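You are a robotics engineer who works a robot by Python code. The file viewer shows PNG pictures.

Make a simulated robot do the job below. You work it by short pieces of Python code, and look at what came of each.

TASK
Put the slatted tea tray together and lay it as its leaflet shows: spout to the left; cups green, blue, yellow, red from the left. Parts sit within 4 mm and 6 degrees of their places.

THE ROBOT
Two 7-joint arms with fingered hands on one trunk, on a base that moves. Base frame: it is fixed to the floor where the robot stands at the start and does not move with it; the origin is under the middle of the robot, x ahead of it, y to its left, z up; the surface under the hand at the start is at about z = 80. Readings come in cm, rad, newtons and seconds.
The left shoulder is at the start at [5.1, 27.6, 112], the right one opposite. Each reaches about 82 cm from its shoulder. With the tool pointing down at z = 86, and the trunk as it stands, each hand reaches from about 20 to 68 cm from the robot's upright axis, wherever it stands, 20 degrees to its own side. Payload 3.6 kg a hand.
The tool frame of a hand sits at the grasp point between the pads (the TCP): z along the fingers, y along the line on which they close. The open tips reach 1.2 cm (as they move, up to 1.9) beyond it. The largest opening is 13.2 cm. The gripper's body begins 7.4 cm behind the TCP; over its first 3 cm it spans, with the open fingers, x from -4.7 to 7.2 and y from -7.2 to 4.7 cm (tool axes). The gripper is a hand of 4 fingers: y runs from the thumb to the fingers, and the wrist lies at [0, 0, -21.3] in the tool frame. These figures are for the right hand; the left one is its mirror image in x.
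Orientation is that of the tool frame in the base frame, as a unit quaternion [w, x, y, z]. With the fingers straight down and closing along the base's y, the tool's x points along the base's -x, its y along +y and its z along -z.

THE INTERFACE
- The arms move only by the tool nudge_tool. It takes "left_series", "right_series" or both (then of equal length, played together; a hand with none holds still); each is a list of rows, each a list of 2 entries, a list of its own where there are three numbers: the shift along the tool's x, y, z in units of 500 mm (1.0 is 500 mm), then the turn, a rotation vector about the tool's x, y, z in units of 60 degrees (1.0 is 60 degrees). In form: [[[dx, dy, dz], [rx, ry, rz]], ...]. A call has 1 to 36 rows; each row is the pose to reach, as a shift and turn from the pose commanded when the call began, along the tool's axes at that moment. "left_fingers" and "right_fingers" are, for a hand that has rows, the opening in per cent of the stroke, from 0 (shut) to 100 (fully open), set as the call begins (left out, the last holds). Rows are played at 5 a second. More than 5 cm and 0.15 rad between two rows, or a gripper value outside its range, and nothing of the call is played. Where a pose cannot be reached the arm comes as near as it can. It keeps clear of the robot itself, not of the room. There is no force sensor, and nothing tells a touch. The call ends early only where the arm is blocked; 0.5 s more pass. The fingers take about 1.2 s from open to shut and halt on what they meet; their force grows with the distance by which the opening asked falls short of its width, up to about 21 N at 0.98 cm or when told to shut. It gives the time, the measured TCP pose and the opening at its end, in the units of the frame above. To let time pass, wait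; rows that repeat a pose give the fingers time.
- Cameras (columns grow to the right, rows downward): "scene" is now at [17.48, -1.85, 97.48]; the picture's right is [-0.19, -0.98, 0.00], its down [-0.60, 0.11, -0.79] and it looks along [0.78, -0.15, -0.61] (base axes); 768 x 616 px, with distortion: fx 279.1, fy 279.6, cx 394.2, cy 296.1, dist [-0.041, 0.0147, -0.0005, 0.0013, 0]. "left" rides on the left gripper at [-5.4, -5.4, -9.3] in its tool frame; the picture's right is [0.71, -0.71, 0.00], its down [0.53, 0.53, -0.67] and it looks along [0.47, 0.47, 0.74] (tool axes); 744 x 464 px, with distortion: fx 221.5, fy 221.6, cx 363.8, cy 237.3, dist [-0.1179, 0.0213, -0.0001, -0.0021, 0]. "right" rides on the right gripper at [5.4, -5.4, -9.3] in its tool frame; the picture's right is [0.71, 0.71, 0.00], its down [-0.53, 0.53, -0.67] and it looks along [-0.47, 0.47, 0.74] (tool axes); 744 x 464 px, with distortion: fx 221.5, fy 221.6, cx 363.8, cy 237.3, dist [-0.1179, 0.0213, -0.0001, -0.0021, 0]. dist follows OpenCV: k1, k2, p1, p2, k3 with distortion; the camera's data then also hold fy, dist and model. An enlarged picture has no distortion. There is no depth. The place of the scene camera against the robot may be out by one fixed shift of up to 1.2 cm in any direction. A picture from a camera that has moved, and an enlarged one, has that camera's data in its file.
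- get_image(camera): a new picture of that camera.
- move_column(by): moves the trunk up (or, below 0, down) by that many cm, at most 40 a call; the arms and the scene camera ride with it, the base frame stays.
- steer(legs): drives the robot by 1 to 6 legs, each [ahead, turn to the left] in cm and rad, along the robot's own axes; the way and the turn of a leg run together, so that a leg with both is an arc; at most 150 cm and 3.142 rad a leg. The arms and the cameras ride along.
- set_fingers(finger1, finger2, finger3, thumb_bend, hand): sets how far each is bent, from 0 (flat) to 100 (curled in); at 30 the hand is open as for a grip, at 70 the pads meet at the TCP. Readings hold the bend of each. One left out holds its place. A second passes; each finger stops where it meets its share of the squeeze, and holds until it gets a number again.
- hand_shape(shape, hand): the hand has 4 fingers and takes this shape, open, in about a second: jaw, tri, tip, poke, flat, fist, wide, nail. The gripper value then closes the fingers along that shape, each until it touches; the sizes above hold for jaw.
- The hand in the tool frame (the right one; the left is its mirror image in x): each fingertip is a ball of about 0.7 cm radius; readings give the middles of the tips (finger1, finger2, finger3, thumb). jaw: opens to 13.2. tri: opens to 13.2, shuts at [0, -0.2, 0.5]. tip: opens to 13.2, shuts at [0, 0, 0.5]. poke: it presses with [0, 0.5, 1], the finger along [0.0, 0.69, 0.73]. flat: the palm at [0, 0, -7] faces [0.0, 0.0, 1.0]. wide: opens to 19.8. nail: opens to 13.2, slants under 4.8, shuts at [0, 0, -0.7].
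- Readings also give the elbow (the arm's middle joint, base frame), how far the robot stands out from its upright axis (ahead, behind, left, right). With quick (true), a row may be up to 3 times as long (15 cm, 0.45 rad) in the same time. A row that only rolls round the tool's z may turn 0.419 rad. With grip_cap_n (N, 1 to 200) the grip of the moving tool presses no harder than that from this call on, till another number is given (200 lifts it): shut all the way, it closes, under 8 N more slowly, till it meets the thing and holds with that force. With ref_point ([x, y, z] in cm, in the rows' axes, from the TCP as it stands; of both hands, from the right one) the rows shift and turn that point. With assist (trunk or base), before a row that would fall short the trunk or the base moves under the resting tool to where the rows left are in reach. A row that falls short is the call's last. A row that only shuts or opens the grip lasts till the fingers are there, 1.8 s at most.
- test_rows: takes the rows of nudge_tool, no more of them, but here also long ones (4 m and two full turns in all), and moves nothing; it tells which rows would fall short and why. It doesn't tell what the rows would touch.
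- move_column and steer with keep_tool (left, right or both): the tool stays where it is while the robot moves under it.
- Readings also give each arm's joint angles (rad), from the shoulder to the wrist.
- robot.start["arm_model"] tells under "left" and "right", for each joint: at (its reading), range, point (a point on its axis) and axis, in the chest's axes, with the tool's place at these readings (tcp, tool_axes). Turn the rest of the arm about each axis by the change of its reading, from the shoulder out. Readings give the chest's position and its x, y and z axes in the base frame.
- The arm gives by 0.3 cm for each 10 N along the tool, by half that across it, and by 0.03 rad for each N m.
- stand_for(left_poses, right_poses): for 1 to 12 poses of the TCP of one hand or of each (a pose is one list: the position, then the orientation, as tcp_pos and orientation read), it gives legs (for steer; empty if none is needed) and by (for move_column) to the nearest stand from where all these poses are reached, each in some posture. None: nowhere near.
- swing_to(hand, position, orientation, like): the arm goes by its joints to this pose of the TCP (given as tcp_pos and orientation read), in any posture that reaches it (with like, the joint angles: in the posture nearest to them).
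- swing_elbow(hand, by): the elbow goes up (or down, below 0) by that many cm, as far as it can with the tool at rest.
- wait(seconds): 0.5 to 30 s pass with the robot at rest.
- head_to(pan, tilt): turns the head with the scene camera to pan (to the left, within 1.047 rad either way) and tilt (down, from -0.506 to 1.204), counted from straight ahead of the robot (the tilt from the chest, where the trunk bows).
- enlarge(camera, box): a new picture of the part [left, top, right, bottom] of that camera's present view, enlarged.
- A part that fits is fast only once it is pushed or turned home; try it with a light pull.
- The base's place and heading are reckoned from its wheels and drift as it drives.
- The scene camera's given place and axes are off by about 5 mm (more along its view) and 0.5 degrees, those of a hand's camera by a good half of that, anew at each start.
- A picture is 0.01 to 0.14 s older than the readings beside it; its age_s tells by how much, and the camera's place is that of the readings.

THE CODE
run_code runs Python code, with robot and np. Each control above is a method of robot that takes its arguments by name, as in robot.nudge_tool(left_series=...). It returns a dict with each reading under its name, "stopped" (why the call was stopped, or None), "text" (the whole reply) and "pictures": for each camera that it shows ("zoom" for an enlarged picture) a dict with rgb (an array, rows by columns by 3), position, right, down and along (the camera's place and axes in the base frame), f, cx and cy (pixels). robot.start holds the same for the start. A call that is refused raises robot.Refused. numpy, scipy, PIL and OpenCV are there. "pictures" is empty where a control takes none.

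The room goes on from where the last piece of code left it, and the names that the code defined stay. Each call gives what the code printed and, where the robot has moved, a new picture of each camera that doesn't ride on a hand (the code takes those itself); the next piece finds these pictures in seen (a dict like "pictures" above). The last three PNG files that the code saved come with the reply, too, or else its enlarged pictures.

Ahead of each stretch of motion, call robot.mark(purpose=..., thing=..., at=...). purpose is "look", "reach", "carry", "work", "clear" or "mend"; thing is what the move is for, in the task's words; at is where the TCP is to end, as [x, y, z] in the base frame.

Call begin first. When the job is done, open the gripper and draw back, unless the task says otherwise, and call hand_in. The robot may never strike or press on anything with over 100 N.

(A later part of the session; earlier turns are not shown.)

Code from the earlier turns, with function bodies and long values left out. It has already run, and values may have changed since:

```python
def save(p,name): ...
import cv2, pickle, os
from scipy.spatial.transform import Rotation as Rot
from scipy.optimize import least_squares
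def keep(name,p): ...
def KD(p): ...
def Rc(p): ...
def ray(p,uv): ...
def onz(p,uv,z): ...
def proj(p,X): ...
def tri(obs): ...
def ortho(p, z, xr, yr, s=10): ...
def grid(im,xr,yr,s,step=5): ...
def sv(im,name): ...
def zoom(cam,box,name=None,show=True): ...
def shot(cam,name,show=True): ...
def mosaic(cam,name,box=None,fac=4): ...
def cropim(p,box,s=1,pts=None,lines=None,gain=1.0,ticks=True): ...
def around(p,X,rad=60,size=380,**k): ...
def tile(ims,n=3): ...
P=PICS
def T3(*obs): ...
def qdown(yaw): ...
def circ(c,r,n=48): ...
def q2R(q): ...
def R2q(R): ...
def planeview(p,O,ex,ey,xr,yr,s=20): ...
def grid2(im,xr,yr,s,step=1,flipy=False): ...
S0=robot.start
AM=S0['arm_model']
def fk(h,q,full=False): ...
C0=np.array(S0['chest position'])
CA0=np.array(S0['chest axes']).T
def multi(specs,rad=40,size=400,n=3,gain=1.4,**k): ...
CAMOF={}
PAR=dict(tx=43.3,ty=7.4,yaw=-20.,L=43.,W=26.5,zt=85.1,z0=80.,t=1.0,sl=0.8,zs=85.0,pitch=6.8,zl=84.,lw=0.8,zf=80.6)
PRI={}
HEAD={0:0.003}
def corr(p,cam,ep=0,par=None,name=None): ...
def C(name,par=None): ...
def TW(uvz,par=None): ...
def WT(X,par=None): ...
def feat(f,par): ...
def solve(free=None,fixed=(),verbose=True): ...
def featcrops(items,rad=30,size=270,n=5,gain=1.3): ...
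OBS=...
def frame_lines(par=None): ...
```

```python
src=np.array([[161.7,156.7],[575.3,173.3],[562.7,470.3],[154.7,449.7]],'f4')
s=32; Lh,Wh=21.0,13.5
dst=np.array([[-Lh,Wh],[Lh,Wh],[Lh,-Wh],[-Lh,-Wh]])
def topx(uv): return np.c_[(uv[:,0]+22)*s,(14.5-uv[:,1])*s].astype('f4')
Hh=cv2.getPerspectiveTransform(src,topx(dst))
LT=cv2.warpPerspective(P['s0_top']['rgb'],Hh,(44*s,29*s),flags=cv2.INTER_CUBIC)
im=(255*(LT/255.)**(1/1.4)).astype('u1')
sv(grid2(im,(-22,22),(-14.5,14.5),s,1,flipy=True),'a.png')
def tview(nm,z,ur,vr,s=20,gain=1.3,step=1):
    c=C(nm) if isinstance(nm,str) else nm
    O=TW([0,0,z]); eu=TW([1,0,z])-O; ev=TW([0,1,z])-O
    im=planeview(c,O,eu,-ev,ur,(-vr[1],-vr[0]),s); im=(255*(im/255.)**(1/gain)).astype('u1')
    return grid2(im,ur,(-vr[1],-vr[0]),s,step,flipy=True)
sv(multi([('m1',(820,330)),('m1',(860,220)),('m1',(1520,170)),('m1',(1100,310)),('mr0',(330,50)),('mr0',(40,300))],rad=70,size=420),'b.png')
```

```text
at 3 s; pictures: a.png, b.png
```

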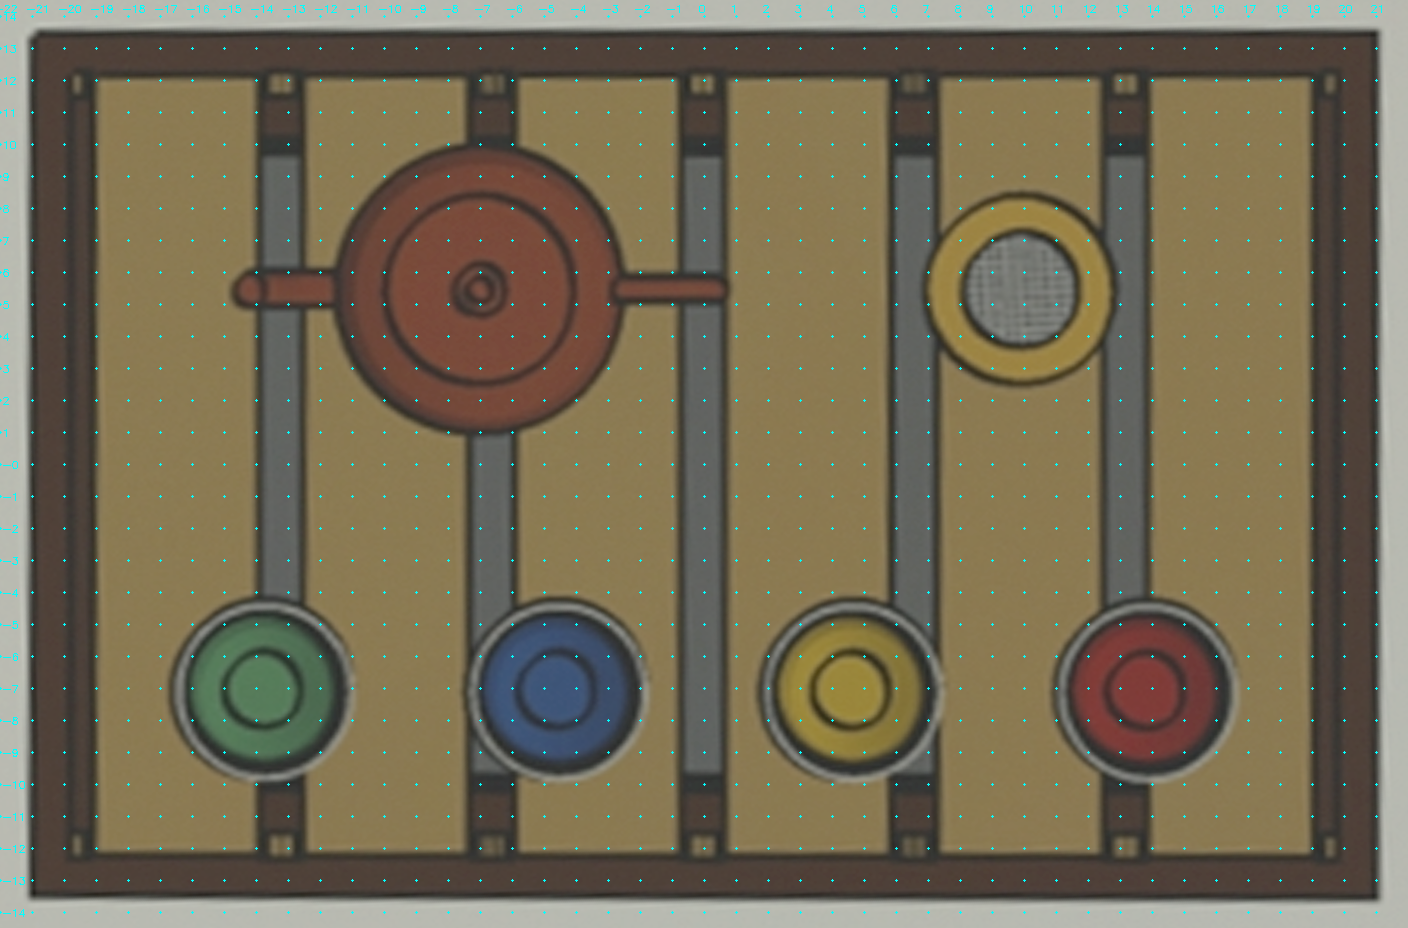

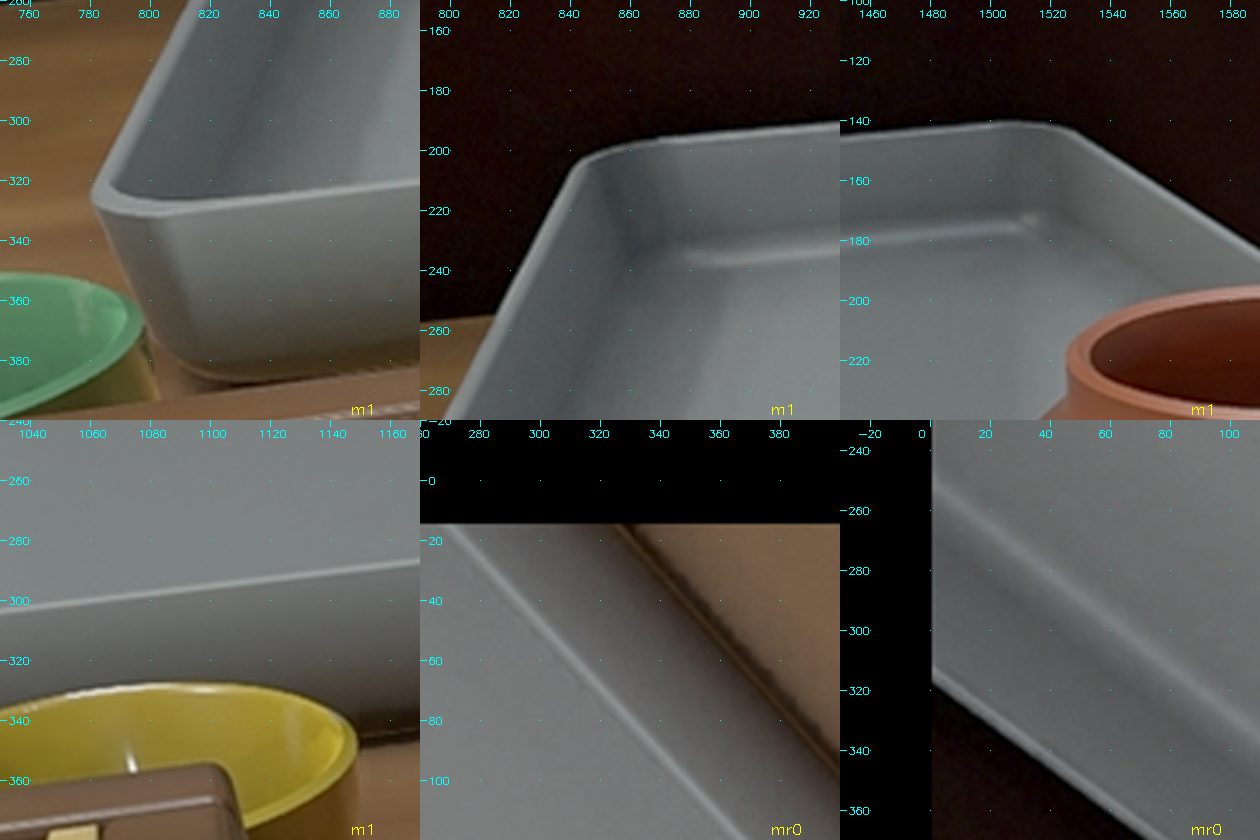

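```python
PAR['zl']=84.25
def rrect(c,a,b,r,z,ang=0):
    pts=[]
    for k,(sx,sy) in enumerate([(1,1),(-1,1),(-1,-1),(1,-1)]):
        for t in np.linspace(0,np.pi/2,6)+k*np.pi/2: pts.append([sx*(a-r)+r*np.cos(t),sy*(b-r)+r*np.sin(t)])
    pts.append(pts[0]); pts=np.array(pts); ca,sa=np.cos(np.radians(ang)),np.sin(np.radians(ang))
    return np.c_[c[0]+pts[:,0]*ca-pts[:,1]*sa,c[1]+pts[:,0]*sa+pts[:,1]*ca,np.full(len(pts),z)]
def dist2poly(uv,poly):
    a=poly[:-1]; d=poly[1:]-a; out=[]
    for p in np.array(uv,float).reshape(-1,2):
        t=(((p-a)*d).sum(1)/np.maximum((d*d).sum(1),1e-9)).clip(0,1); e=p-(a+t[:,None]*d); n=np.linalg.norm(e,axis=1); i=n.argmin()
        out.append(n[i]*np.sign(d[i,0]*e[i,1]-d[i,1]*e[i,0]+1e-12))
    return np.array(out)
top=[('m1',[(780.5,325),(790,304),(810,264),(820,248),(836,215),(850,200),(880,195.5),(920,191),(1460,143),(1505,140.3),(1529,144),(1560,165),(1585,182),(830,328.5),(880,323),(1040,303.5),(1160,288.5)]),('mr0',[(272,15),(320,69),(366,118),(1,318),(70,368)])]
bot=[('m1',[(850,385),(1160,346)]),('mr0',[(325,15),(398,96)])]
def rs(x):
    o=[]
    for n,uv in top: o+=list(dist2poly(uv,proj(C(n),TW(rrect(x[:2],x[2],x[3],1.5,x[4],x[5])))))
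    for n,uv in bot: o+=list(0.4*dist2poly(uv,proj(C(n),TW(rrect(x[:2],x[2]-.3,x[3]-.3,1.3,80.05,x[5])))))
    return o
r=least_squares(rs,[28,38,18,10.1,83,0],loss='soft_l1'); print(r.x,np.round(r.fun,1)); PAN=r.x
sv(cropim(C('m1'),[700,80,1700,480],1.4,lines=[TW(rrect(PAN[:2],PAN[2],PAN[3],1.5,PAN[4],PAN[5]))],gain=1.3),'a.png')
sv(tview('mr0',84,(-50,50),(-16,50),14,step=2),'b.png')
```

```text
[27.447 38.192 18.352 10.256 82.282  0.763] [ 0.8  0.2  0.3 -1.5 -0.9  0.6 -0.1  0.9  0.8 -0.   1.   0.  -0.9  0.1  0.7  0.8  0.4 -0.  -1.7 -1.4 -0.  -0.5  1.7  3.   2.2  2.2]
at 3 s; pictures: a.png, b.png
```

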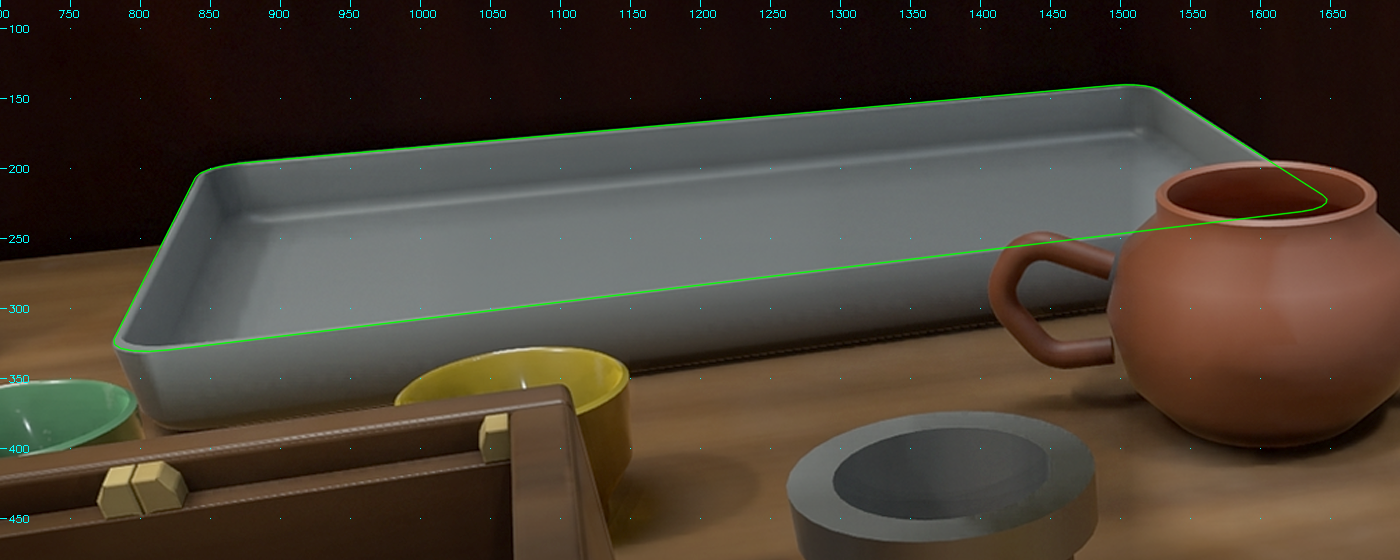

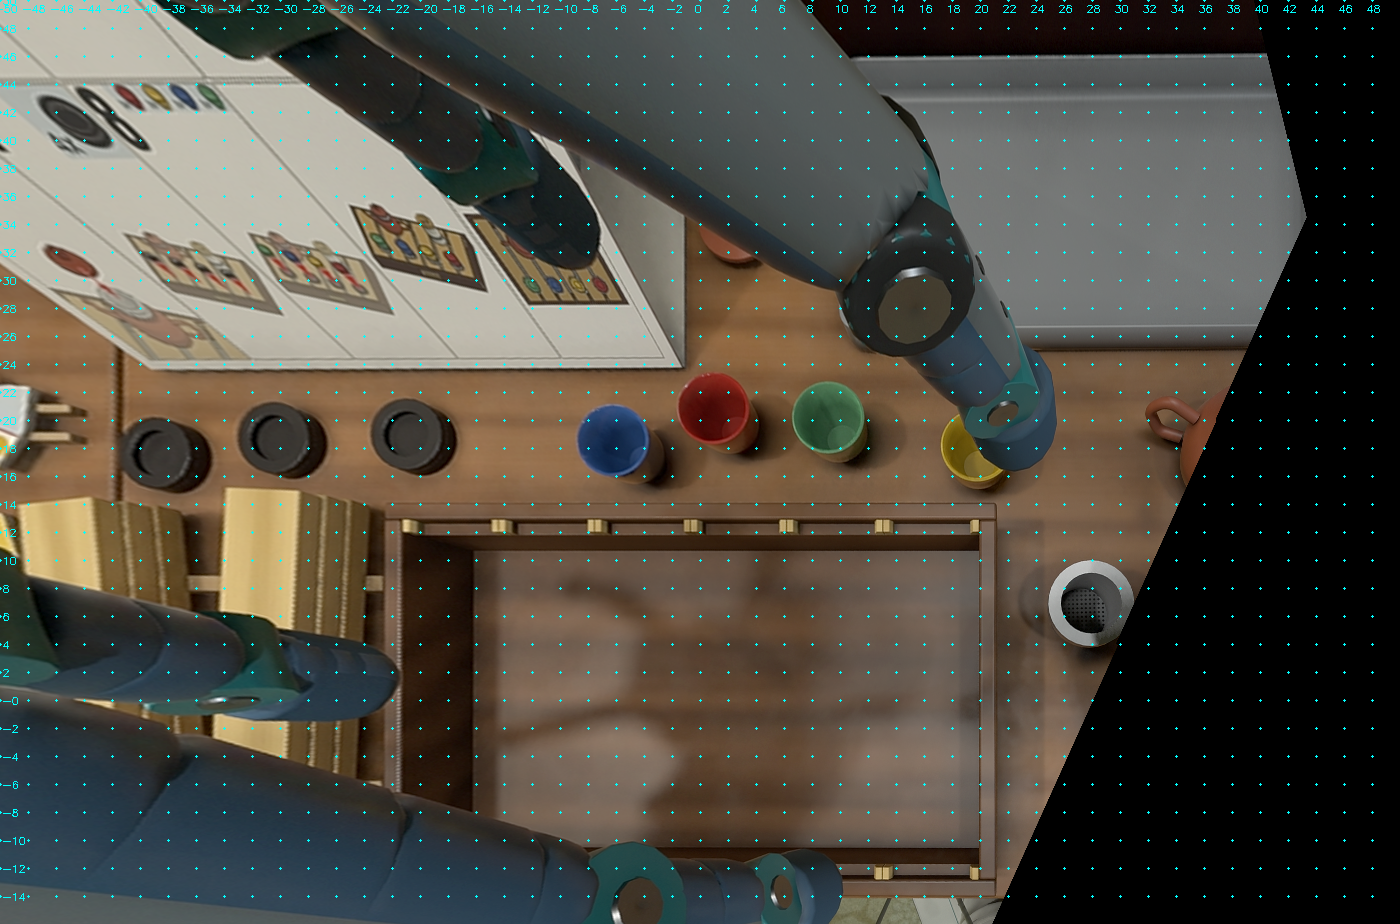

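```python
from scipy.ndimage import map_coordinates, gaussian_filter
def edge_pts(c,poly3,rng=5,sig=1.0,pol=0):
    """for each 3D sample on a polyline, the strongest colour edge along the image normal"""
    uv=proj(c,poly3); t=np.gradient(uv,axis=0); t/=np.linalg.norm(t,axis=1,keepdims=True)+1e-9; n=np.c_[-t[:,1],t[:,0]]
    H,W=c['rgb'].shape[:2]; ok=(uv[:,0]>rng+2)&(uv[:,0]<W-rng-3)&(uv[:,1]>rng+2)&(uv[:,1]<H-rng-3)
    ss=np.arange(-rng-2,rng+2.01,0.25); out=[]
    im=c['rgb']
    for i in np.where(ok)[0]:
        acc=0
        for d in (-1.5,0,1.5):
            q=uv[i]+ss[:,None]*n[i]+d*t[i]
            acc=acc+cv2.remap(im,q[:,0].astype('f4')[None],q[:,1].astype('f4')[None],cv2.INTER_LINEAR)[0].astype(float)
        acc=np.sqrt(acc/3+4)*16
        g=gaussian_filter(acc,(sig*4,0),order=(1,0))*4
        m=np.linalg.norm(g,axis=1) if pol==0 else pol*g.sum(1)/1.7
        m[:8]=0; m[-8:]=0; j=m.argmax()
        if m[j]>2.5 and 8<j<len(ss)-9: out.append((i,uv[i]+ss[j]*n[i],m[j]))
    return out
def tcirc(u,v,z,r,n=72,a0=0,a1=360):
    a=np.radians(np.linspace(a0,a1,n+1)); return TW(np.c_[u+r*np.cos(a),v+r*np.sin(a),np.full(n+1,z)])
def fit_circle(names,x0,fix=(),rngs=(8,4,2.5),arcs=None,verbose=True):
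    x=np.array(x0,float); fr=[i for i in range(4) if 'uvzr'[i] not in fix]; cs={n:C(n) for n in names}
    for rng in rngs:
        E={n:np.array([e[1] for e in edge_pts(cs[n],tcirc(*x,72,*((arcs or {}).get(n,(0,360)))),rng)]) for n in names}
        def rs(y):
            z=x.copy(); z[fr]=y
            return np.concatenate([dist2poly(E[n],proj(cs[n],tcirc(*z,120))) for n in names if len(E[n])])
        r=least_squares(rs,x[fr],loss='cauchy',f_scale=max(rng/4,0.7),diff_step=None,x_scale=1.0); x[fr]=r.x
    if verbose: print(np.round(x,2),'inl %d/%d'%((np.abs(r.fun)<1).sum(),len(r.fun)))
    return x
def fit_pts(obs,x0,fix=()):
    x=np.array(x0,float); fr=[i for i in range(4) if 'uvzr'[i] not in fix]
    def rs(y):
        z=x.copy(); z[fr]=y
        return np.concatenate([dist2poly(uv,proj(C(n),tcirc(*z,120))) for n,uv in obs])
    r=least_squares(rs,x[fr],loss='soft_l1'); x[fr]=r.x; print(np.round(x,2),np.round(r.fun,1)); return x
def showc(names,circs,X=None,rad=None,size=400,gain=1.4,n=3):
    ims=[]
    for nm in names:
        c=C(nm); Ls=[tcirc(*q) for q in circs]; uv=proj(c,np.vstack(Ls)); lo,hi=uv.min(0),uv.max(0); m=np.round((lo+hi)/2); rr=rad or int((hi-lo).max()*0.75)+6
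        im=cropim(c,[m[0]-rr,m[1]-rr,m[0]+rr,m[1]+rr],size/(2*rr),lines=Ls,gain=gain); cv2.putText(im,nm,(size-70,size-8),0,0.5,(255,255,0),1); ims.append(im)
    return ims
def TT(*obs):
    X,e=tri([(C(n),uv) for n,uv in obs]); Y=WT(X); print(np.round(Y,2),np.round(e,1).tolist()); return Y
def OZ(n,uv,z): return WT(onz(C(n),uv,z))
print('leaflet BR',OZ('mr0',(1098,862),80), OZ('m2',(1108/0.45,252/0.45),80)); print('BL',OZ('mr0',(1311,1110),80))
print('TR'); TT(('s0',(331,18)),('m2_raw',(736,30))); print('TL'); TT(('s0',(115,23)),('m2_raw',(482,63)))
print('foot', OZ('m1',(538,291),80.1), OZ('m2',(2633,494),80.1))
O={}
O['inf']=fit_pts([('mr0',[(927,105),(1000,245),(1042,259),(1095,215),(1112,145),(1075,45),(940,45)]),('m1',[(1263,428),(1370,373),(1483,416),(1375,465)])],[28,7,85,2.9])
for k,x0 in dict(blue=[-5.8,18.3,84.3,2.4],red=[1.3,20.6,84.3,2.4],green=[9.3,20,84.3,2.4]).items():
    O[k]=fit_circle(['mr0'],x0,fix='z')
ims=showc(['mr0','m1'],[O['inf']])+showc(['mr0','m1','m2'],[O['red']])+showc(['m1'],[O['green']])
sv(tile(ims,3),'a.png')
sv(multi([('m1',(590,310)),('m2',(2710,540)),('mr0',(970,870)),('m1',(1600,290)),('m1',(2160,570)),('m1',(1920,520))],rad=130,size=440),'b.png')
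```

```text
leaflet BR [-4.064 26.707 80.   ] [-5.092 29.695 80.   ]
BL [-46.667  26.658  80.   ]
TR
[ -4.58  43.15 106.61] [[0.0, 0.2], [0.2, -0.3]]
TL
[-47.19  41.77 106.56] [[-0.8, -1.6], [-0.1, 1.1]]
foot [-3.847 45.012 80.1  ] [-4.061 45.166 80.1  ]
[27.71  6.75 84.85  2.96] [ 1.9  0.2 -0.4 -6.9  0.2  0.5 -2.2  0.8  0.1 -0.1  0.3]
[-5.95 18.39 84.3   2.5 ] inl 66/69
[ 1.17 20.71 84.3   2.47] inl 55/70
[ 9.23 20.04 84.3   2.56] inl 60/68
at 3 s; pictures: a.png, b.png
```

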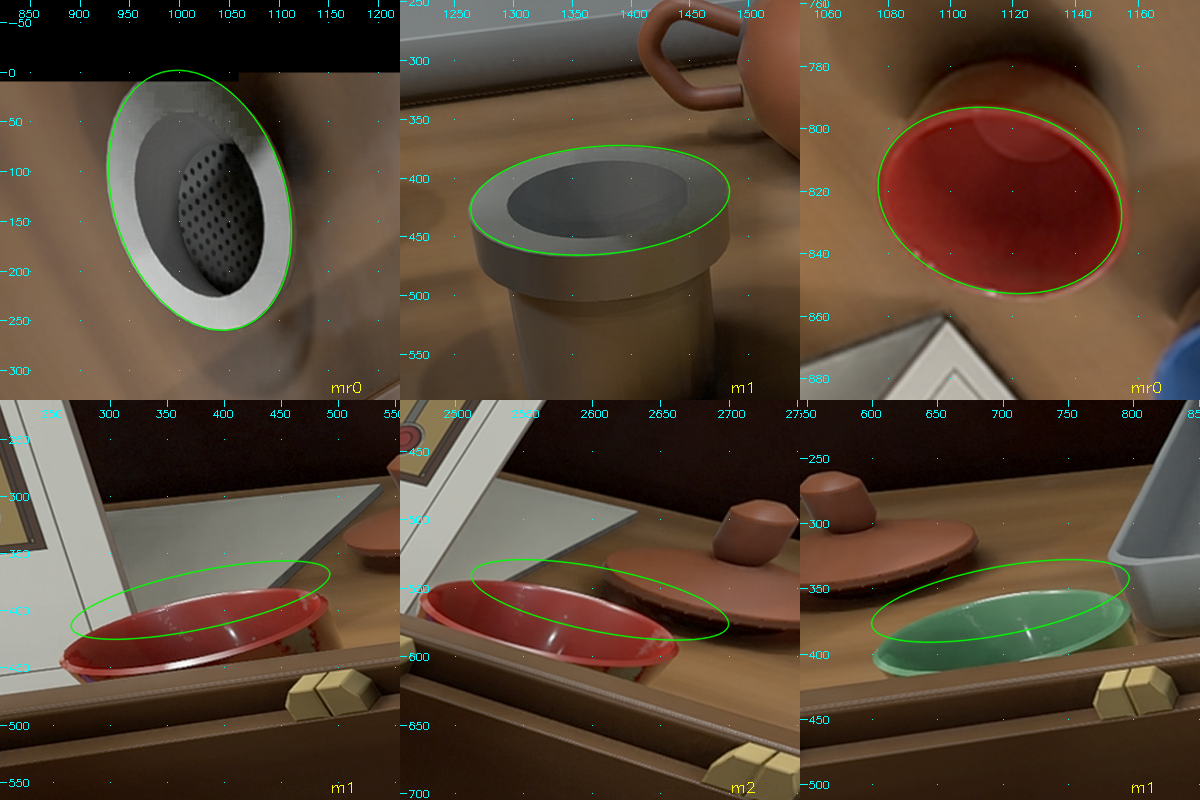

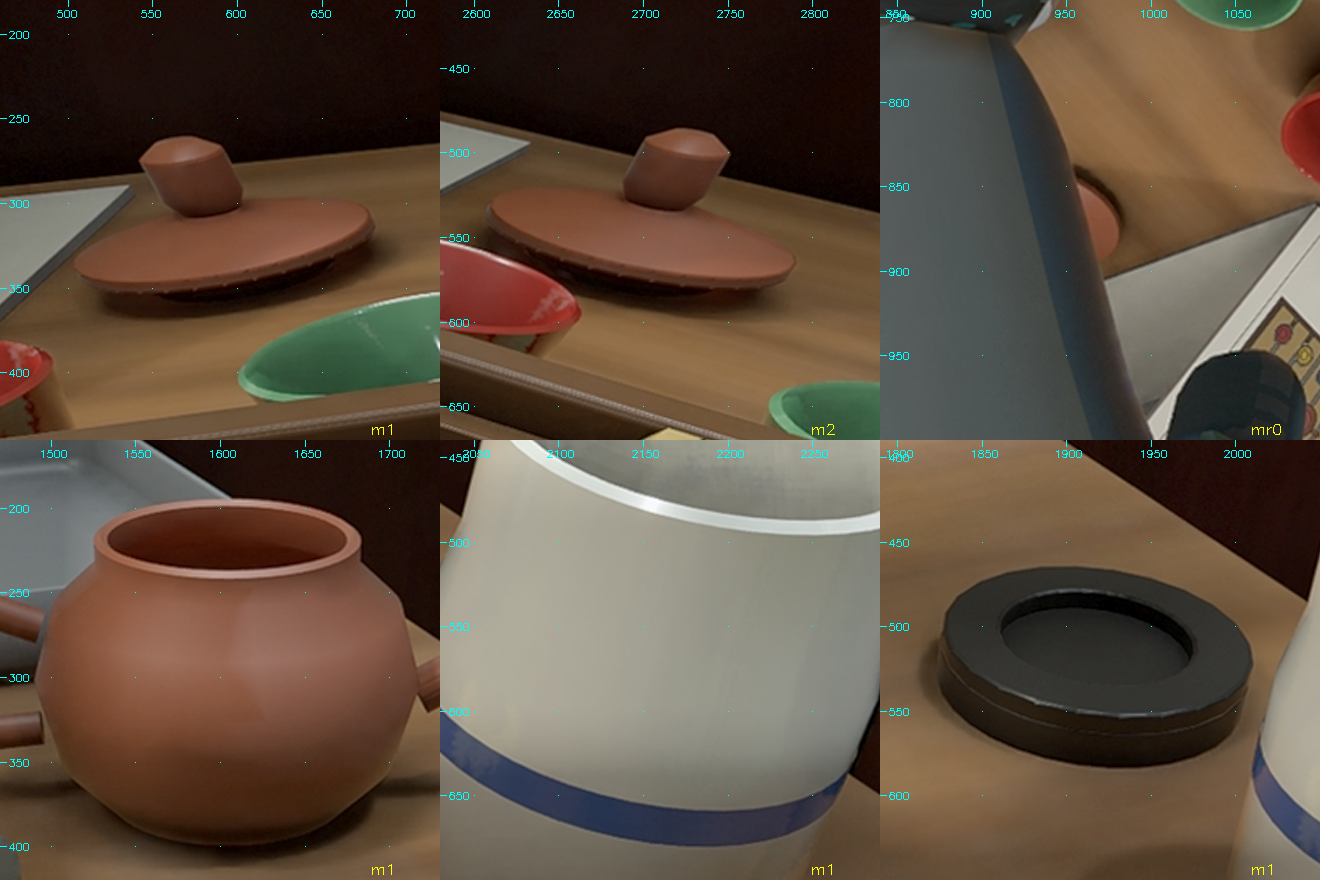

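```python
for k,x0 in dict(red=[1.0,21.4,83.3,2.5],green=[9.2,20.7,83.3,2.5]).items():
    O[k]=fit_circle(['mr0','m1'],x0,arcs={'m1':(0,180)},rngs=(10,5,2.5))
zc=(O['red'][2]+O['green'][2])/2
O['blue']=fit_circle(['mr0'],[-6.5,18.9,zc,2.5],fix='z',rngs=(4,2.5))
O['yellow']=fit_pts([('m1',[(1000,343),(1080,327),(1130,335),(1149,350),(1130,371)]),('mr0',[(997,520),(985,560),(958,576),(930,570),(985,485)])],[20,18.5,83.3,2.5])
O['lid']=fit_pts([('m1',[(504,335),(540,346),(600,342),(660,326),(681,308),(650,297),(530,318)]),('m2',[(2609,533),(2630,521),(2760,543),(2790,563),(2740,575),(2650,560)]),('mr0',[(982,875),(970,855),(975,893)])],[2,38,81,3])
O['pot']=fit_pts([('m1',[(1526,219),(1604,194),(1683,219),(1604,241),(1550,236),(1660,236)])],[40,17,86.5,2.75],fix='z')
TT(('s0_right',(283,90)),('m1',(1526,219)))
print('spout',TT(('s0_right',(524,139)),('s1_z0',(548,162))))
for k,x0 in dict(c1=[-24,21.5,81.1,2.8],c2=[-34.2,21.3,81.1,2.8],c3=[-43.5,20,81.1,2.8]).items():
    O[k]=fit_circle(['mr0'],x0,fix='z',rngs=(8,3,2))
O['c4']=fit_pts([('m1',[(1828,500),(1900,465),(1970,480),(2010,520),(1930,553),(1860,537)])],[44,6,81.1,2.8],fix='z')
O['str']=fit_pts([('m1',[(1513,645),(1630,573),(1757,650),(1640,718)])],[32,-1,82.3,3.0],fix='r')
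O['jug']=fit_pts([('m1',[(2060,412),(2150,385),(2280,415),(2330,462),(2240,495),(2130,472)])],[42,-3,88,2.75],fix='r')
# cables
print('rod',OZ('l0',(650,79),80),OZ('l0',(650,110),80),OZ('l0',(650,119),80),OZ('l0',(540,190),80),OZ('r0',(600,84),80),OZ('r0',(600,26),80))
def line3(obs):
    N=[];D=[]
    for n,a,b in obs:
        c=C(n); d=ray(c,[a,b]); nn=np.cross(d[0],d[1]); nn/=np.linalg.norm(nn); N.append(nn); D.append(nn@c['position'])
    N=np.array(N); D=np.array(D)
    return [np.round(np.r_[np.linalg.solve(N[:,:2],D-N[:,2]*z),z],1).tolist() for z in (20,60,78,88)]
for a in [((522,166),(555,205)),((535,205),(546,215))]:
    for b in [((492,73),(660,85)),((540,14),(668,33))]:
        print(line3([('l0',)+a,('r0',)+b]))
print('table edge',OZ('m1',(2668,905),80),OZ('m1',(2000,1270),80),OZ('m1',(1760,295),80),OZ('ml0',(750,750),80))
```

```text
[ 0.45 21.39 83.28  2.48] inl 80/126
[ 8.86 20.6  83.36  2.63] inl 100/134
[-6.77 18.92 83.32  2.57] inl 66/69
[19.68 18.39 83.42  2.61] [ 5.   0.6 -4.5 -0.7  3.7 -0.4 -6.  -0.3  1.2  5. ]
[ 0.43 37.65 80.59  3.02] [ 0.3 -2.3  0.   1.3 -0.   0.3  0.6 -0.3  0.5  0.5 -1.   0.2  3.2 -0.6  1.2 -0.7]
[38.5  16.63 86.5   2.87] [-0.3  2.5 -0.3 -0.5  0.9  0.9]
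[36.43 19.47 85.92] [[0.0, -0.2], [0.0, 0.3]]
[45.39 15.14 85.58] [[0.2, -0.6], [0.1, 0.5]]
spout [45.394 15.143 85.579]
[-23.81  20.84  81.1    2.6 ] inl 28/39
[-34.04  20.51  81.1    2.64] inl 26/40
[-42.82  18.92  81.1    2.95] inl 42/56
[43.    2.17 81.1   2.72] [-0.2  0.3 -0.5  0.2 -0.7  0.7]
[31.96 -1.53 81.68  3.  ] [ 0.2 -0.3  0.2 -0.3]
[43.36 -5.98 87.16  2.75] [ 0.6 -0.8 -0.7  0.4 -0.1 -1.6]
rod [ 22.756 -18.281  80.   ] [ 25.314 -24.384  80.   ] [ 26.127 -26.384  80.   ] [  5.013 -35.093  80.   ] [  4.99 -32.75  80.  ] [ 12.577 -30.659  80.   ]
[[17.8, 10.2, 20.0], [12.8, 13.3, 60.0], [10.5, 14.7, 78.0], [9.3, 15.5, 88.0]]
[[-5.9, 5.8, 20.0], [0.9, 11.1, 60.0], [3.9, 13.5, 78.0], [5.6, 14.8, 88.0]]
[[7.2, 21.0, 20.0], [7.2, 18.9, 60.0], [7.2, 18.0, 78.0], [7.2, 17.5, 88.0]]
[[-13.9, 15.8, 20.0], [-3.3, 16.4, 60.0], [1.4, 16.6, 78.0], [4.1, 16.7, 88.0]]
table edge [ 48.955 -16.003  80.   ] [ 31.629 -16.499  80.   ] [49.246 23.55  80.   ] [-49.967 -15.456  80.   ]
at 3 s; pictures: none, as the robot has not moved
```

```python
def rodr(a,t):
    K=np.array([[0,-a[2],a[1]],[a[2],0,-a[0]],[-a[1],a[0],0]]); return np.eye(3)+np.sin(t)*K+(1-np.cos(t))*K@K
AMn={h:dict(ax=np.array(AM[h]['axis'])/np.linalg.norm(AM[h]['axis'],axis=1,keepdims=True),pt=np.array(AM[h]['point']),at=np.array(AM[h]['at']),rg=np.array(AM[h]['range']),tcp=np.array(AM[h]['tcp']),Rt=np.array(AM[h]['tool_axes']).T) for h in AM}
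def fk(h,q):
    m=AMn[h]; R=np.eye(3); t=np.zeros(3); pts=np.zeros((7,3)); axs=np.zeros((7,3))
    for i in range(7):
        pts[i]=R@m['pt'][i]+t; axs[i]=R@m['ax'][i]
        Ri=rodr(m['ax'][i],q[i]-m['at'][i]); t=t+R@(m['pt'][i]-Ri@m['pt'][i]); R=R@Ri
    return R@m['tcp']+t,R@m['Rt'],pts,axs
def rlog(R): return cv2.Rodrigues(R)[0].ravel()
def ik(h,p,R,q0,it=60,center=True):
    rg=AMn[h]['rg']; q=np.clip(np.array(q0,float),rg[:,0],rg[:,1]); mid=rg.mean(1); half=(rg[:,1]-rg[:,0])/2
    for k in range(it):
        t,Rt,pts,axs=fk(h,q); e=np.r_[(p-t)/30,rlog(R@Rt.T)]
        J=np.vstack([np.cross(axs,t-pts).T/30,axs.T])
        n=np.linalg.norm(e); e1=e*min(1,0.4/max(n,1e-9))
        Jp=J.T@np.linalg.inv(J@J.T+1e-3*np.eye(6)); dq=Jp@e1
        if center and k<it-10:
            g=-((q-mid)/half)**5*0.15; dq=dq+(np.eye(7)-Jp@J)@g
        q=np.clip(q+dq,rg[:,0],rg[:,1])
        if n<1e-4 and not center: break
    t,Rt,pts,axs=fk(h,q)
    return q,np.linalg.norm(p-t),np.linalg.norm(rlog(R@Rt.T)),np.minimum(q-rg[:,0],rg[:,1]-q).min(),pts
def RT():  # tray axes (u,v,z) in the base frame
    a=np.radians(PAR['yaw']); return np.array([[np.sin(a),np.cos(a),0],[-np.cos(a),np.sin(a),0],[0,0,1]])
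def Rdown(psi,lean=(0,0)):
    """tool down; psi=0: as at the start but square to the tray (tool x=-v, y=-u); lean=(deg toward +u, deg toward +v) of the wrist"""
    R=RT()@Rot.from_rotvec(np.radians([-lean[1],lean[0],0])).as_matrix()@Rot.from_euler('z',psi,degrees=True).as_matrix()@np.array([[0,-1,0],[-1,0,0],[0,0,-1.]])
    return R
def chest_of(stand):
    u,v,phi,hh=stand; o=TW([u,v,0]); Rz=Rot.from_euler('z',PAR['yaw']+phi,degrees=True).as_matrix()
    return o+Rz@(C0*[1,0,1])+[0,0,hh],Rz@CA0
def feas(stand,h,uvz,psi,lean=(0,0),q0=None):
    c,A=chest_of(stand); R=Rdown(psi,lean); p=TW(uvz)
    q,ep,er,mg,pts=ik(h,A.T@(p-c),A.T@R,AMn[h]['at'] if q0 is None else q0)
    return q,ep,er,mg,WT(pts@A.T+c)
print('now',WT([0.01,-0.1,0]),-PAR['yaw'])
def rep(stand,items):
    print('stand',stand)
    for nm,h,uvz,psi,*l in items:
        q,ep,er,mg,pts=feas(stand,h,uvz,psi,*(l or [(0,0)]))
        print('  %-10s %s err %.1f %.2f margin %.2f'%(nm,h[0],ep,er,mg),np.round(q,2),'elbow',np.round(pts[3]))
pan=[('pan','right',[27.4,38.2,81.5],0),('panup','right',[27.4,38.2,90],0),('panplace','right',[0,0,82.3],0)]
sl=[('stack1','left',[-30,1.5,85],45),('stack2','left',[-41.5,1.5,82.5],45),('slot1','left',[-16.5,0,86],45),('slot6','left',[16.5,0,86],45)]
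rep((22,-38.1,20.6,0),pan+sl); rep((22,-38.1,42,0),pan); rep((22,-38.1,5,0),sl); rep((0,-37,40,0),pan)
```

```text
now [ 22.179 -37.883   0.   ] 20.59842569085258
stand (22, -38.1, 20.6, 0)
  pan        r err 50.4 2.31 margin 0.00 [ 1.09 -0.4  -2.04  0.03 -1.14  2.01  0.46] elbow [ 23. -13.  92.]
  panup      r err 48.2 1.21 margin 0.00 [-1.15  2.57  1.32  0.03  2.13 -2.01 -3.  ] elbow [ 58.  -1. 124.]
  panplace   r err 0.0 0.00 margin 0.55 [ 1.59  0.15 -1.45  1.23  1.56 -1.39  0.18] elbow [ 28.   2. 109.]
  stack1     l err 0.0 0.00 margin 0.66 [ 1.42  1.05 -1.47  1.32 -1.45  1.34 -0.6 ] elbow [-32. -27. 112.]
  stack2     l err 0.0 0.00 margin 0.64 [ 1.34  0.95 -1.42  0.79 -1.41  1.36 -1.05] elbow [-31. -25. 109.]
  slot1      l err 0.0 0.00 margin 0.68 [ 1.52  0.97 -1.51  1.68 -1.49  1.32 -0.15] elbow [-31. -24. 114.]
  slot6      l err 0.0 0.00 margin 0.59 [ 1.8   0.19 -1.57  1.47 -1.39  1.27  0.44] elbow [ -9. -12. 115.]
stand (22, -38.1, 42, 0)
  pan        r err 0.0 0.00 margin 0.60 [ 1.07  1.18 -1.09  0.97  1.57 -1.41 -0.84] elbow [ 44.  15. 107.]
  panup      r err 0.0 0.00 margin 0.48 [ 1.25  1.27 -1.19  1.02  1.66 -1.53 -0.82] elbow [ 45.  15. 112.]
  panplace   r err 0.0 0.00 margin 0.65 [ 1.48  0.66 -1.46  1.75  1.5  -1.36  0.56] elbow [ 25.  12. 110.]
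stand (22, -38.1, 5, 0)
  stack1     l err 0.0 0.00 margin 0.73 [ 1.15  1.53 -1.31  1.69 -1.46  1.28 -0.47] elbow [-36. -26. 114.]
  stack2     l err 0.0 0.00 margin 0.76 [ 1.06  1.5  -1.31  1.28 -1.37  1.25 -0.89] elbow [-36. -26. 112.]
  slot1      l err 0.0 0.00 margin 0.50 [ 1.3   1.41 -1.37  2.01 -1.54  1.32 -0.  ] elbow [-34. -22. 115.]
  slot6      l err 0.0 0.00 margin 0.72 [ 1.72  0.51 -1.58  1.79 -1.48  1.26  0.72] elbow [-11.  -5. 116.]
stand (0, -37, 40, 0)
  pan        r err 0.0 0.00 margin 0.68 [ 0.7   1.51 -0.9   1.04  1.72 -1.32 -1.19] elbow [ 35.  11. 109.]
  panup      r err 0.0 0.00 margin 0.54 [ 0.86  1.62 -0.94  1.09  1.76 -1.47 -1.18] elbow [ 36.  11. 114.]
  panplace   r err 0.0 0.00 margin 0.02 [ 1.19  1.21 -1.37  2.49  1.31 -1.39  0.68] elbow [ 24.  16. 110.]
at 3 s; pictures: none, as the robot has not moved
```

```python
print('leg R',OZ('s1',(455,577),0),'leg L',OZ('m2_raw',(335,440),0))
for z in (10,20,30):
    print(z,onz(C('s0'),[(478,573),(326,611),(492,614)],z).round(0).tolist(),onz(C('s1'),[(416,565),(458,612)],z).round(0).tolist(),onz(C('m2_raw'),[(358,573),(330,612)],z).round(0).tolist(),onz(C('l0'),[(452,143),(473,168)],z).round(0).tolist())
TT(('s1',(416,565)),('m2_raw',(358,573)))
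B=(4,-37.5)
rep(B+(37,0),pan)
rep(B+(0,0),sl+[('c1','left',[-24,21,81.3],45),('c3','left',[-43.5,19.5,81.3],45),('red','left',[.5,21.4,83],45),('green','right',[8.9,20.6,83],45),('redp','left',[13.75,-7,89],45),('greenp','right',[-13.75,-7,89],45),('jug','right',[43.4,-6,85.5],0)])
rep(B+(32,0),[('pot','right',[38.5,16.6,84],-45),('potp','right',[-7,5.45,90],135),('jug','right',[43.4,-6,85.5],0),('jugp','right',[9.9,5.45,91],0),('inf','right',[27.7,6.75,85],0),('infh','right',[-7,5.45,99],0),('lid','right',[.5,37.7,82.5],0,(12,-5)),('c4','right',[43,2.2,81.3],0)])
```

```text
leg R [ 43.951 -13.155   0.   ] leg L [-43.185 -12.2     0.   ]
10 [[23.0, -23.0, 10.0], [24.0, 11.0, 10.0], [17.0, -23.0, 10.0]] [[23.0, -22.0, 10.0], [12.0, -23.0, 10.0]] [[24.0, 21.0, 10.0], [16.0, 22.0, 10.0]] [[-3.0, 22.0, 10.0], [-24.0, 20.0, 10.0]]
20 [[23.0, -20.0, 20.0], [23.0, 10.0, 20.0], [17.0, -20.0, 20.0]] [[22.0, -20.0, 20.0], [12.0, -21.0, 20.0]] [[23.0, 19.0, 20.0], [16.0, 20.0, 20.0]] [[2.0, 22.0, 20.0], [-17.0, 21.0, 20.0]]
30 [[22.0, -18.0, 30.0], [23.0, 8.0, 30.0], [17.0, -18.0, 30.0]] [[21.0, -18.0, 30.0], [12.0, -19.0, 30.0]] [[22.0, 18.0, 30.0], [16.0, 19.0, 30.0]] [[7.0, 23.0, 30.0], [-10.0, 22.0, 30.0]]
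[ 18.02 -26.62 134.51] [[4.9, 6.7], [4.2, -7.7]]
stand (4, -37.5, 37, 0)
  pan        r err 0.0 0.00 margin 0.63 [ 0.89  1.36 -0.99  0.98  1.63 -1.38 -1.13] elbow [ 37.  11. 108.]
  panup      r err 0.0 0.00 margin 0.49 [ 1.07  1.46 -1.07  1.03  1.69 -1.51 -1.11] elbow [ 38.  11. 113.]
  panplace   r err 0.0 0.00 margin 0.20 [ 1.33  1.04 -1.45  2.32  1.37 -1.36  0.65] elbow [ 24.  15. 110.]
stand (4, -37.5, 0, 0)
  stack1     l err 0.0 0.00 margin 0.41 [ 1.26  1.43 -1.37  2.11 -1.59  1.3   0.17] elbow [-51. -17. 114.]
  stack2     l err 0.0 0.00 margin 0.58 [ 1.04  1.61 -1.28  1.93 -1.55  1.2  -0.22] elbow [-53. -23. 114.]
  slot1      l err 0.0 0.00 margin 0.35 [ 1.5   1.09 -1.5   2.16 -1.59  1.31  0.6 ] elbow [-43.  -8. 115.]
  slot6      l err 0.0 0.00 margin 0.45 [ 1.83  0.05 -1.57  1.28 -1.35  1.28  0.76] elbow [-11.  -4. 115.]
  c1         l err 0.0 0.00 margin 0.69 [ 1.42  0.8  -1.49  1.11 -1.47  1.31 -0.21] elbow [-37.  -4. 110.]
  c3         l err 0.0 0.00 margin 0.69 [ 1.28  1.05 -1.41  0.94 -1.42  1.32 -0.66] elbow [-44.  -9. 109.]
  red        l err 0.0 0.00 margin 0.51 [ 1.6   0.14 -1.5   0.55 -1.42  1.4  -0.08] elbow [-16.  -2. 109.]
  green      r err 0.0 0.00 margin 0.54 [ 1.52  0.23 -1.3   0.74  1.51 -1.46 -1.56] elbow [ 27.  -2. 108.]
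  redp       l err 0.0 0.00 margin 0.57 [ 1.92  0.17 -1.54  1.65 -1.34  1.24  1.02] elbow [-14.  -3. 119.]
  greenp     r err 0.0 0.00 margin 0.30 [ 1.88 -0.1  -1.42  1.26  1.75 -1.39 -0.65] elbow [ 15.  -6. 115.]
  jug        r err 0.0 0.00 margin 0.20 [ 0.69  1.69 -0.83  2.31  1.54 -1.31 -0.72] elbow [ 62. -26. 114.]
stand (4, -37.5, 32, 0)
  pot        r err 0.0 0.00 margin 0.51 [ 0.59  2.05 -1.14  1.97  1.85 -0.91 -0.15] elbow [ 50.  -4. 122.]
  potp       r err 0.0 0.00 margin 0.59 [ 1.6   0.86 -1.42  1.9   1.66 -1.41 -2.01] elbow [ 21.  12. 116.]
  jug        r err 2.5 0.02 margin 0.00 [ 0.32  2.57 -1.61  2.51  1.7  -0.24 -1.08] elbow [ 45. -13. 134.]
  jugp       r err 0.0 0.00 margin 0.15 [ 1.35  1.4  -1.22  2.36  1.65 -1.45  0.24] elbow [ 38.   9. 116.]
  inf        r err 0.0 0.00 margin 0.08 [ 0.35  2.05 -0.73  2.43  1.6  -0.96 -0.3 ] elbow [ 49.  -3. 123.]
  infh       r err 0.0 0.00 margin 0.52 [ 1.81  0.91 -1.42  1.86  1.88 -1.49  0.29] elbow [ 21.  11. 122.]
  lid        r err 0.0 0.00 margin 0.66 [ 1.24  0.75 -0.99  0.69  1.45 -1.31 -0.88] elbow [ 21.  12. 105.]
  c4         r err 0.0 0.00 margin 0.16 [ 0.41  2.33 -1.45  2.36  1.64 -0.43 -0.86] elbow [ 49.  -9. 129.]
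at 3 s; pictures: none, as the robot has not moved
```

```python
ST=dict(S0)
def upd(r,quiet=True):
    for k,v in r.items():
        if k not in('pictures','text'): ST[k]=v
    if r.get('stopped'): print('STOPPED:',r['stopped']); print(r['text'][:600])
    return r
def brief(h=None):
    print('t',ST['t'],'base',ST['robot x, y, heading'],'chest z',ST['chest position'][2])
    for hh in ([h] if h else ['left','right']):
        p,R=pose(hh); e=WT(B2W(ST[hh+'_elbow']))
        Rt=RT().T@R; psi=np.degrees(np.arctan2(Rt[0,0],-Rt[1,0]))
        print(' ',hh,'uvz',np.round(WT(p),2),'psi %.2f'%psi,'lean',np.round(np.degrees(-Rt[:2,2]),2),'w',ST[hh+'_grip_width'],'elbow',np.round(e),'q',ST[hh+'_joint angles'])
EP=0
def Tep(ep=None):
    ep=EP if ep is None else ep
    if ep==0: return np.eye(3),np.zeros(3)
    Rz=Rot.from_euler('z',PAR['e%d_a'%ep],degrees=True).as_matrix(); c=np.array([43.,7.,0])
    return Rz,c-Rz@c+[PAR['e%d_x'%ep],PAR['e%d_y'%ep],0]
def B2W(X): R,t=Tep(); return np.array(X,float)@R.T+t
def W2B(X): R,t=Tep(); return (np.array(X,float)-t)@R
def pose(h): return B2W(ST[h+'_tcp_pos']),Tep()[0]@q2R(ST[h+'_orientation'])
def new_epoch():
    global EP
    for k in 'xya': PAR['e%d_%s'%(EP+1,k)]=PAR.get('e%d_%s'%(EP,k),0.)
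    EP+=1; HEAD[EP]=ST['robot x, y, heading'][2]
def snap(cam,name,box=None,fac=4):
    p=mosaic(cam,name,box,fac); CAMOF[name]=(cam,EP); CAMOF[name+'_raw']=(cam,EP); p['st']=dict(ST); P[name+'_raw']['st']=p['st']; return p
def raw(cam,name):
    p=shot(cam,name,False); CAMOF[name]=(cam,EP); p['st']=dict(ST); return p
def mark(purpose,thing,uvz): robot.mark(purpose=purpose,thing=thing,at=[round(float(a),1) for a in W2B(TW(uvz))])
x,y,hd=ST['robot x, y, heading']
p1=np.array([x,y])-7*np.array([np.cos(hd),np.sin(hd)]); g=TW([4,-37.5,0])[:2]; d=g-p1; a=np.arctan2(d[1],d[0]); hf=np.radians(PAR['yaw']+37)
legs=[[-7.,0.],[0.,float(a-hd)],[float(np.linalg.norm(d)),0.],[0.,float(hf-a)]]; print(legs)
mark('reach','drip pan',[27.4,38.2,81.5])
r=upd(robot.steer(legs=legs)); print(r['text'])
new_epoch()
r=upd(robot.head_to(pan=-0.72,tilt=0.6)); brief()
```

```text
[[-7.0, 0.0], [0.0, 0.8847515393004872], [21.791455883624216, 0.0], [0.0, -0.6014900650953504]]
t: 10.0
left_tcp_pos: [47.31, 62.02, 113.58]
left_orientation: [-0.001, -0.132, 0.991, -0.001]
left_grip_width: 13.21
left_shape: jaw
left_bend: [30.0, 30.0, 30.0, 30.0]
left_fingertips: [[-7.32, 0.0, 0.48], [0.01, 7.26, 0.57], [7.31, 0.01, 0.47], [0.11, -7.36, 0.45]]
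left_joint angles: [1.738, 1.138, -1.052, 1.346, -1.344, 2.012, -0.901]
left_elbow: [22.24, 69.5, 121.94]
right_tcp_pos: [49.66, 20.77, 108.05]
right_orientation: [-0.001, -0.133, 0.991, -0.001]
right_grip_width: 13.2
right_shape: jaw
right_bend: [30.0, 30.0, 30.0, 30.0]
right_fingertips: [[7.18, -0.03, 0.48], [0.06, 7.14, 0.49], [-7.26, 0.04, 0.46], [-0.01, -7.32, 0.43]]
right_joint angles: [1.66, 0.593, -0.836, 1.656, 1.745, -2.012, -0.103]
right_elbow: [51.01, -5.36, 116.73]
trunk travel left (down, up): [-37.5, 30.1]
robot x, y, heading: [7.86, 17.28, 0.268]
stands out: [58.0, 26.1, 53.4, 39.6]
chest position: [9.02, 17.38, 109.77]
chest axes: [[0.9633, 0.2637, -0.0507], [-0.264, 0.9645, 0.0], [0.0489, 0.0134, 0.9987]]
head pan, tilt: [0.6, 0.6]
t 11.8 base [7.86, 17.29, 0.266] chest z 109.77
  left uvz [-52.59 -15.42 113.59] psi 35.77 lean [-0.16  0.05] w 13.21 elbow [-51. -41. 122.] q [1.738, 1.138, -1.052, 1.346, -1.344, 2.012, -0.902]
  right uvz [-14.78   1.25 108.06] psi 35.89 lean [-0. -0.] w 13.2 elbow [  9.  11. 117.] q [1.66, 0.593, -0.836, 1.655, 1.745, -2.012, -0.105]
at 12 s; pictures: scene
```

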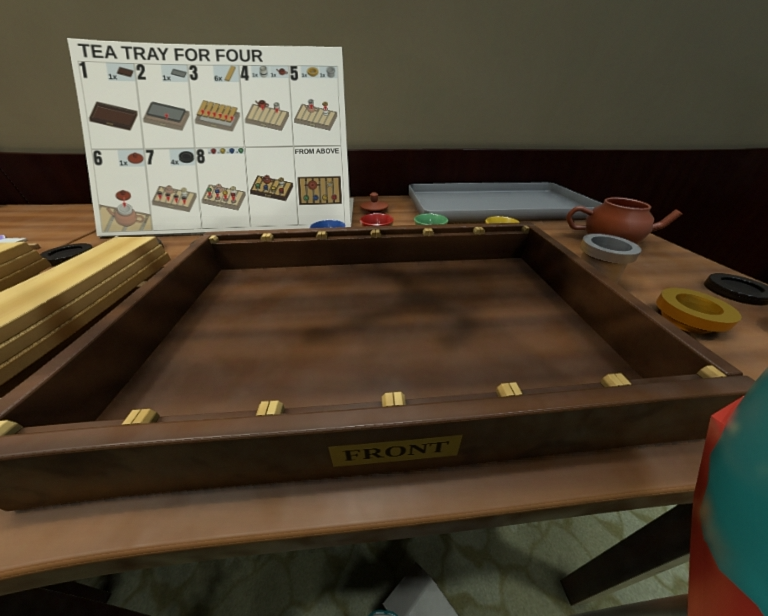

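```python
snap('scene','m3',[0,150,768,520],4)
snap('right','mr1',[60,0,620,340],3)
snap('left','ml1',[0,0,744,300],3)
PAR['so']=0.03
_feat0=feat
def feat(f,par):
    g=par
    if f[0]=='spo': return TW([f[1]*g['pitch'],f[2]*(g['W']/2-g['t']-g['so']),g['zs']],g)
    return _feat0(f,par)
def spacer_patch(c,k,sgn,du=0,dv=0,R=1.2,s=50):
    vc=sgn*(PAR['W']/2-PAR['t']-PAR['sl']/2)
    O_=TW([k*PAR['pitch']+du,vc+dv,PAR['zs']]); eu=RT()[:,0]; ev=RT()[:,1]
    return planeview(c,O_,eu,-ev,(-R,R),(-R,R),s),vc
def find_spacers(nm,which=None,R=1.2,off=(0,0),show=True,minq=0.6):
    c=C(nm); s=50; ims=[]; out=[]
    T=np.zeros((int(1.25*s),int(0.74*s)),'f4'); h,w=T.shape; hl=int(round(PAR['sl']*s/2*0.97))
    T[h//2-hl:h//2+hl,:]=1; T[:,w//2-1:w//2+2]*=0.0; T=gaussian_filter(T,1.2)
    for k,sgn in (which or [(k,sg) for sg in (1,-1) for k in range(-2,3)]):
        X=feat(('sp',k,sgn),PAR); u,v=proj(c,X)
        if (X-c['position'])@c['along']<1 or not(5<u<c['rgb'].shape[1]-5 and 5<v<c['rgb'].shape[0]-5): continue
        im,vc=spacer_patch(c,k,sgn,off[0],off[1],R,s); f=im.astype('f4'); g=f[...,1]+0.5*f[...,0]-0.8*f[...,2]
        m=cv2.matchTemplate(g,T,cv2.TM_CCOEFF_NORMED); j,i=np.unravel_index(m.argmax(),m.shape); q=m.max()
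        cj,ci=j+h//2,i+w//2
        pr=gaussian_filter(g[max(cj-12,0):cj+12].mean(0),1.0); dd=gaussian_filter(pr,1.5,order=2); lo=max(ci-10,1); i2=lo+dd[lo:ci+11].argmax()
        if 0<i2<len(dd)-1: fi=i2+0.5*(dd[i2-1]-dd[i2+1])/(dd[i2-1]-2*dd[i2]+dd[i2+1]+1e-9)
        else: continue
        pv=(g[:,max(i2-14,0):max(i2-4,1)].mean(1)+g[:,i2+5:i2+15].mean(1))/2; d=gaussian_filter(pv,1.2,order=1)
        def pk(c0,sg):
            lo=max(c0-8,1); hi=min(c0+9,len(d)-1); a=lo+(sg*d[lo:hi]).argmax(); return a+0.5*(d[a-1]-d[a+1])/(d[a-1]-2*d[a]+d[a+1]+1e-9)
        try: j0,j1=pk(cj-hl,1),pk(cj+hl,-1)
        except ValueError: continue
        ok=q>minq and g[cj,min(i2+8,g.shape[1]-1)]>60
        im=np.ascontiguousarray(im); im=cv2.resize(im,None,fx=2,fy=2)
        for jj,nmf in ((j0,'spo' if sgn>0 else 'sp'),(j1,'sp' if sgn>0 else 'spo')):
            Xw=TW([k*PAR['pitch']+off[0]+fi/s-R,vc+off[1]-(jj/s-R),PAR['zs']])
            if ok: out.append((nm,(nmf,k,sgn),tuple(proj(c,Xw)),1.0))
            cv2.drawMarker(im,(int(fi*2+1),int(jj*2+1)),(255,0,255) if ok else (0,0,255),cv2.MARKER_CROSS,9,1)
        cv2.putText(im,'%s %d %d %.2f'%(nm,k,sgn,q),(3,12),0,0.4,(255,255,0),1); ims.append(im)
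    return out,ims
o1,i1=find_spacers('m3',R=1.8); o2,i2=find_spacers('mr1',R=1.8); o3,i3=find_spacers('ml1',R=1.8)
sv(cv2.resize(tile(i1+i2+i3,6),None,fx=0.64,fy=0.64,interpolation=cv2.INTER_AREA),'a.png')
sv(tview('mr1',85,(-50,30),(-18,45),16,step=2),'b.png')
sv(tview('ml1',84,(-70,10),(-30,30),16,step=2),'c.png')
```

```text
at 12 s; pictures: a.png, b.png, c.png
```

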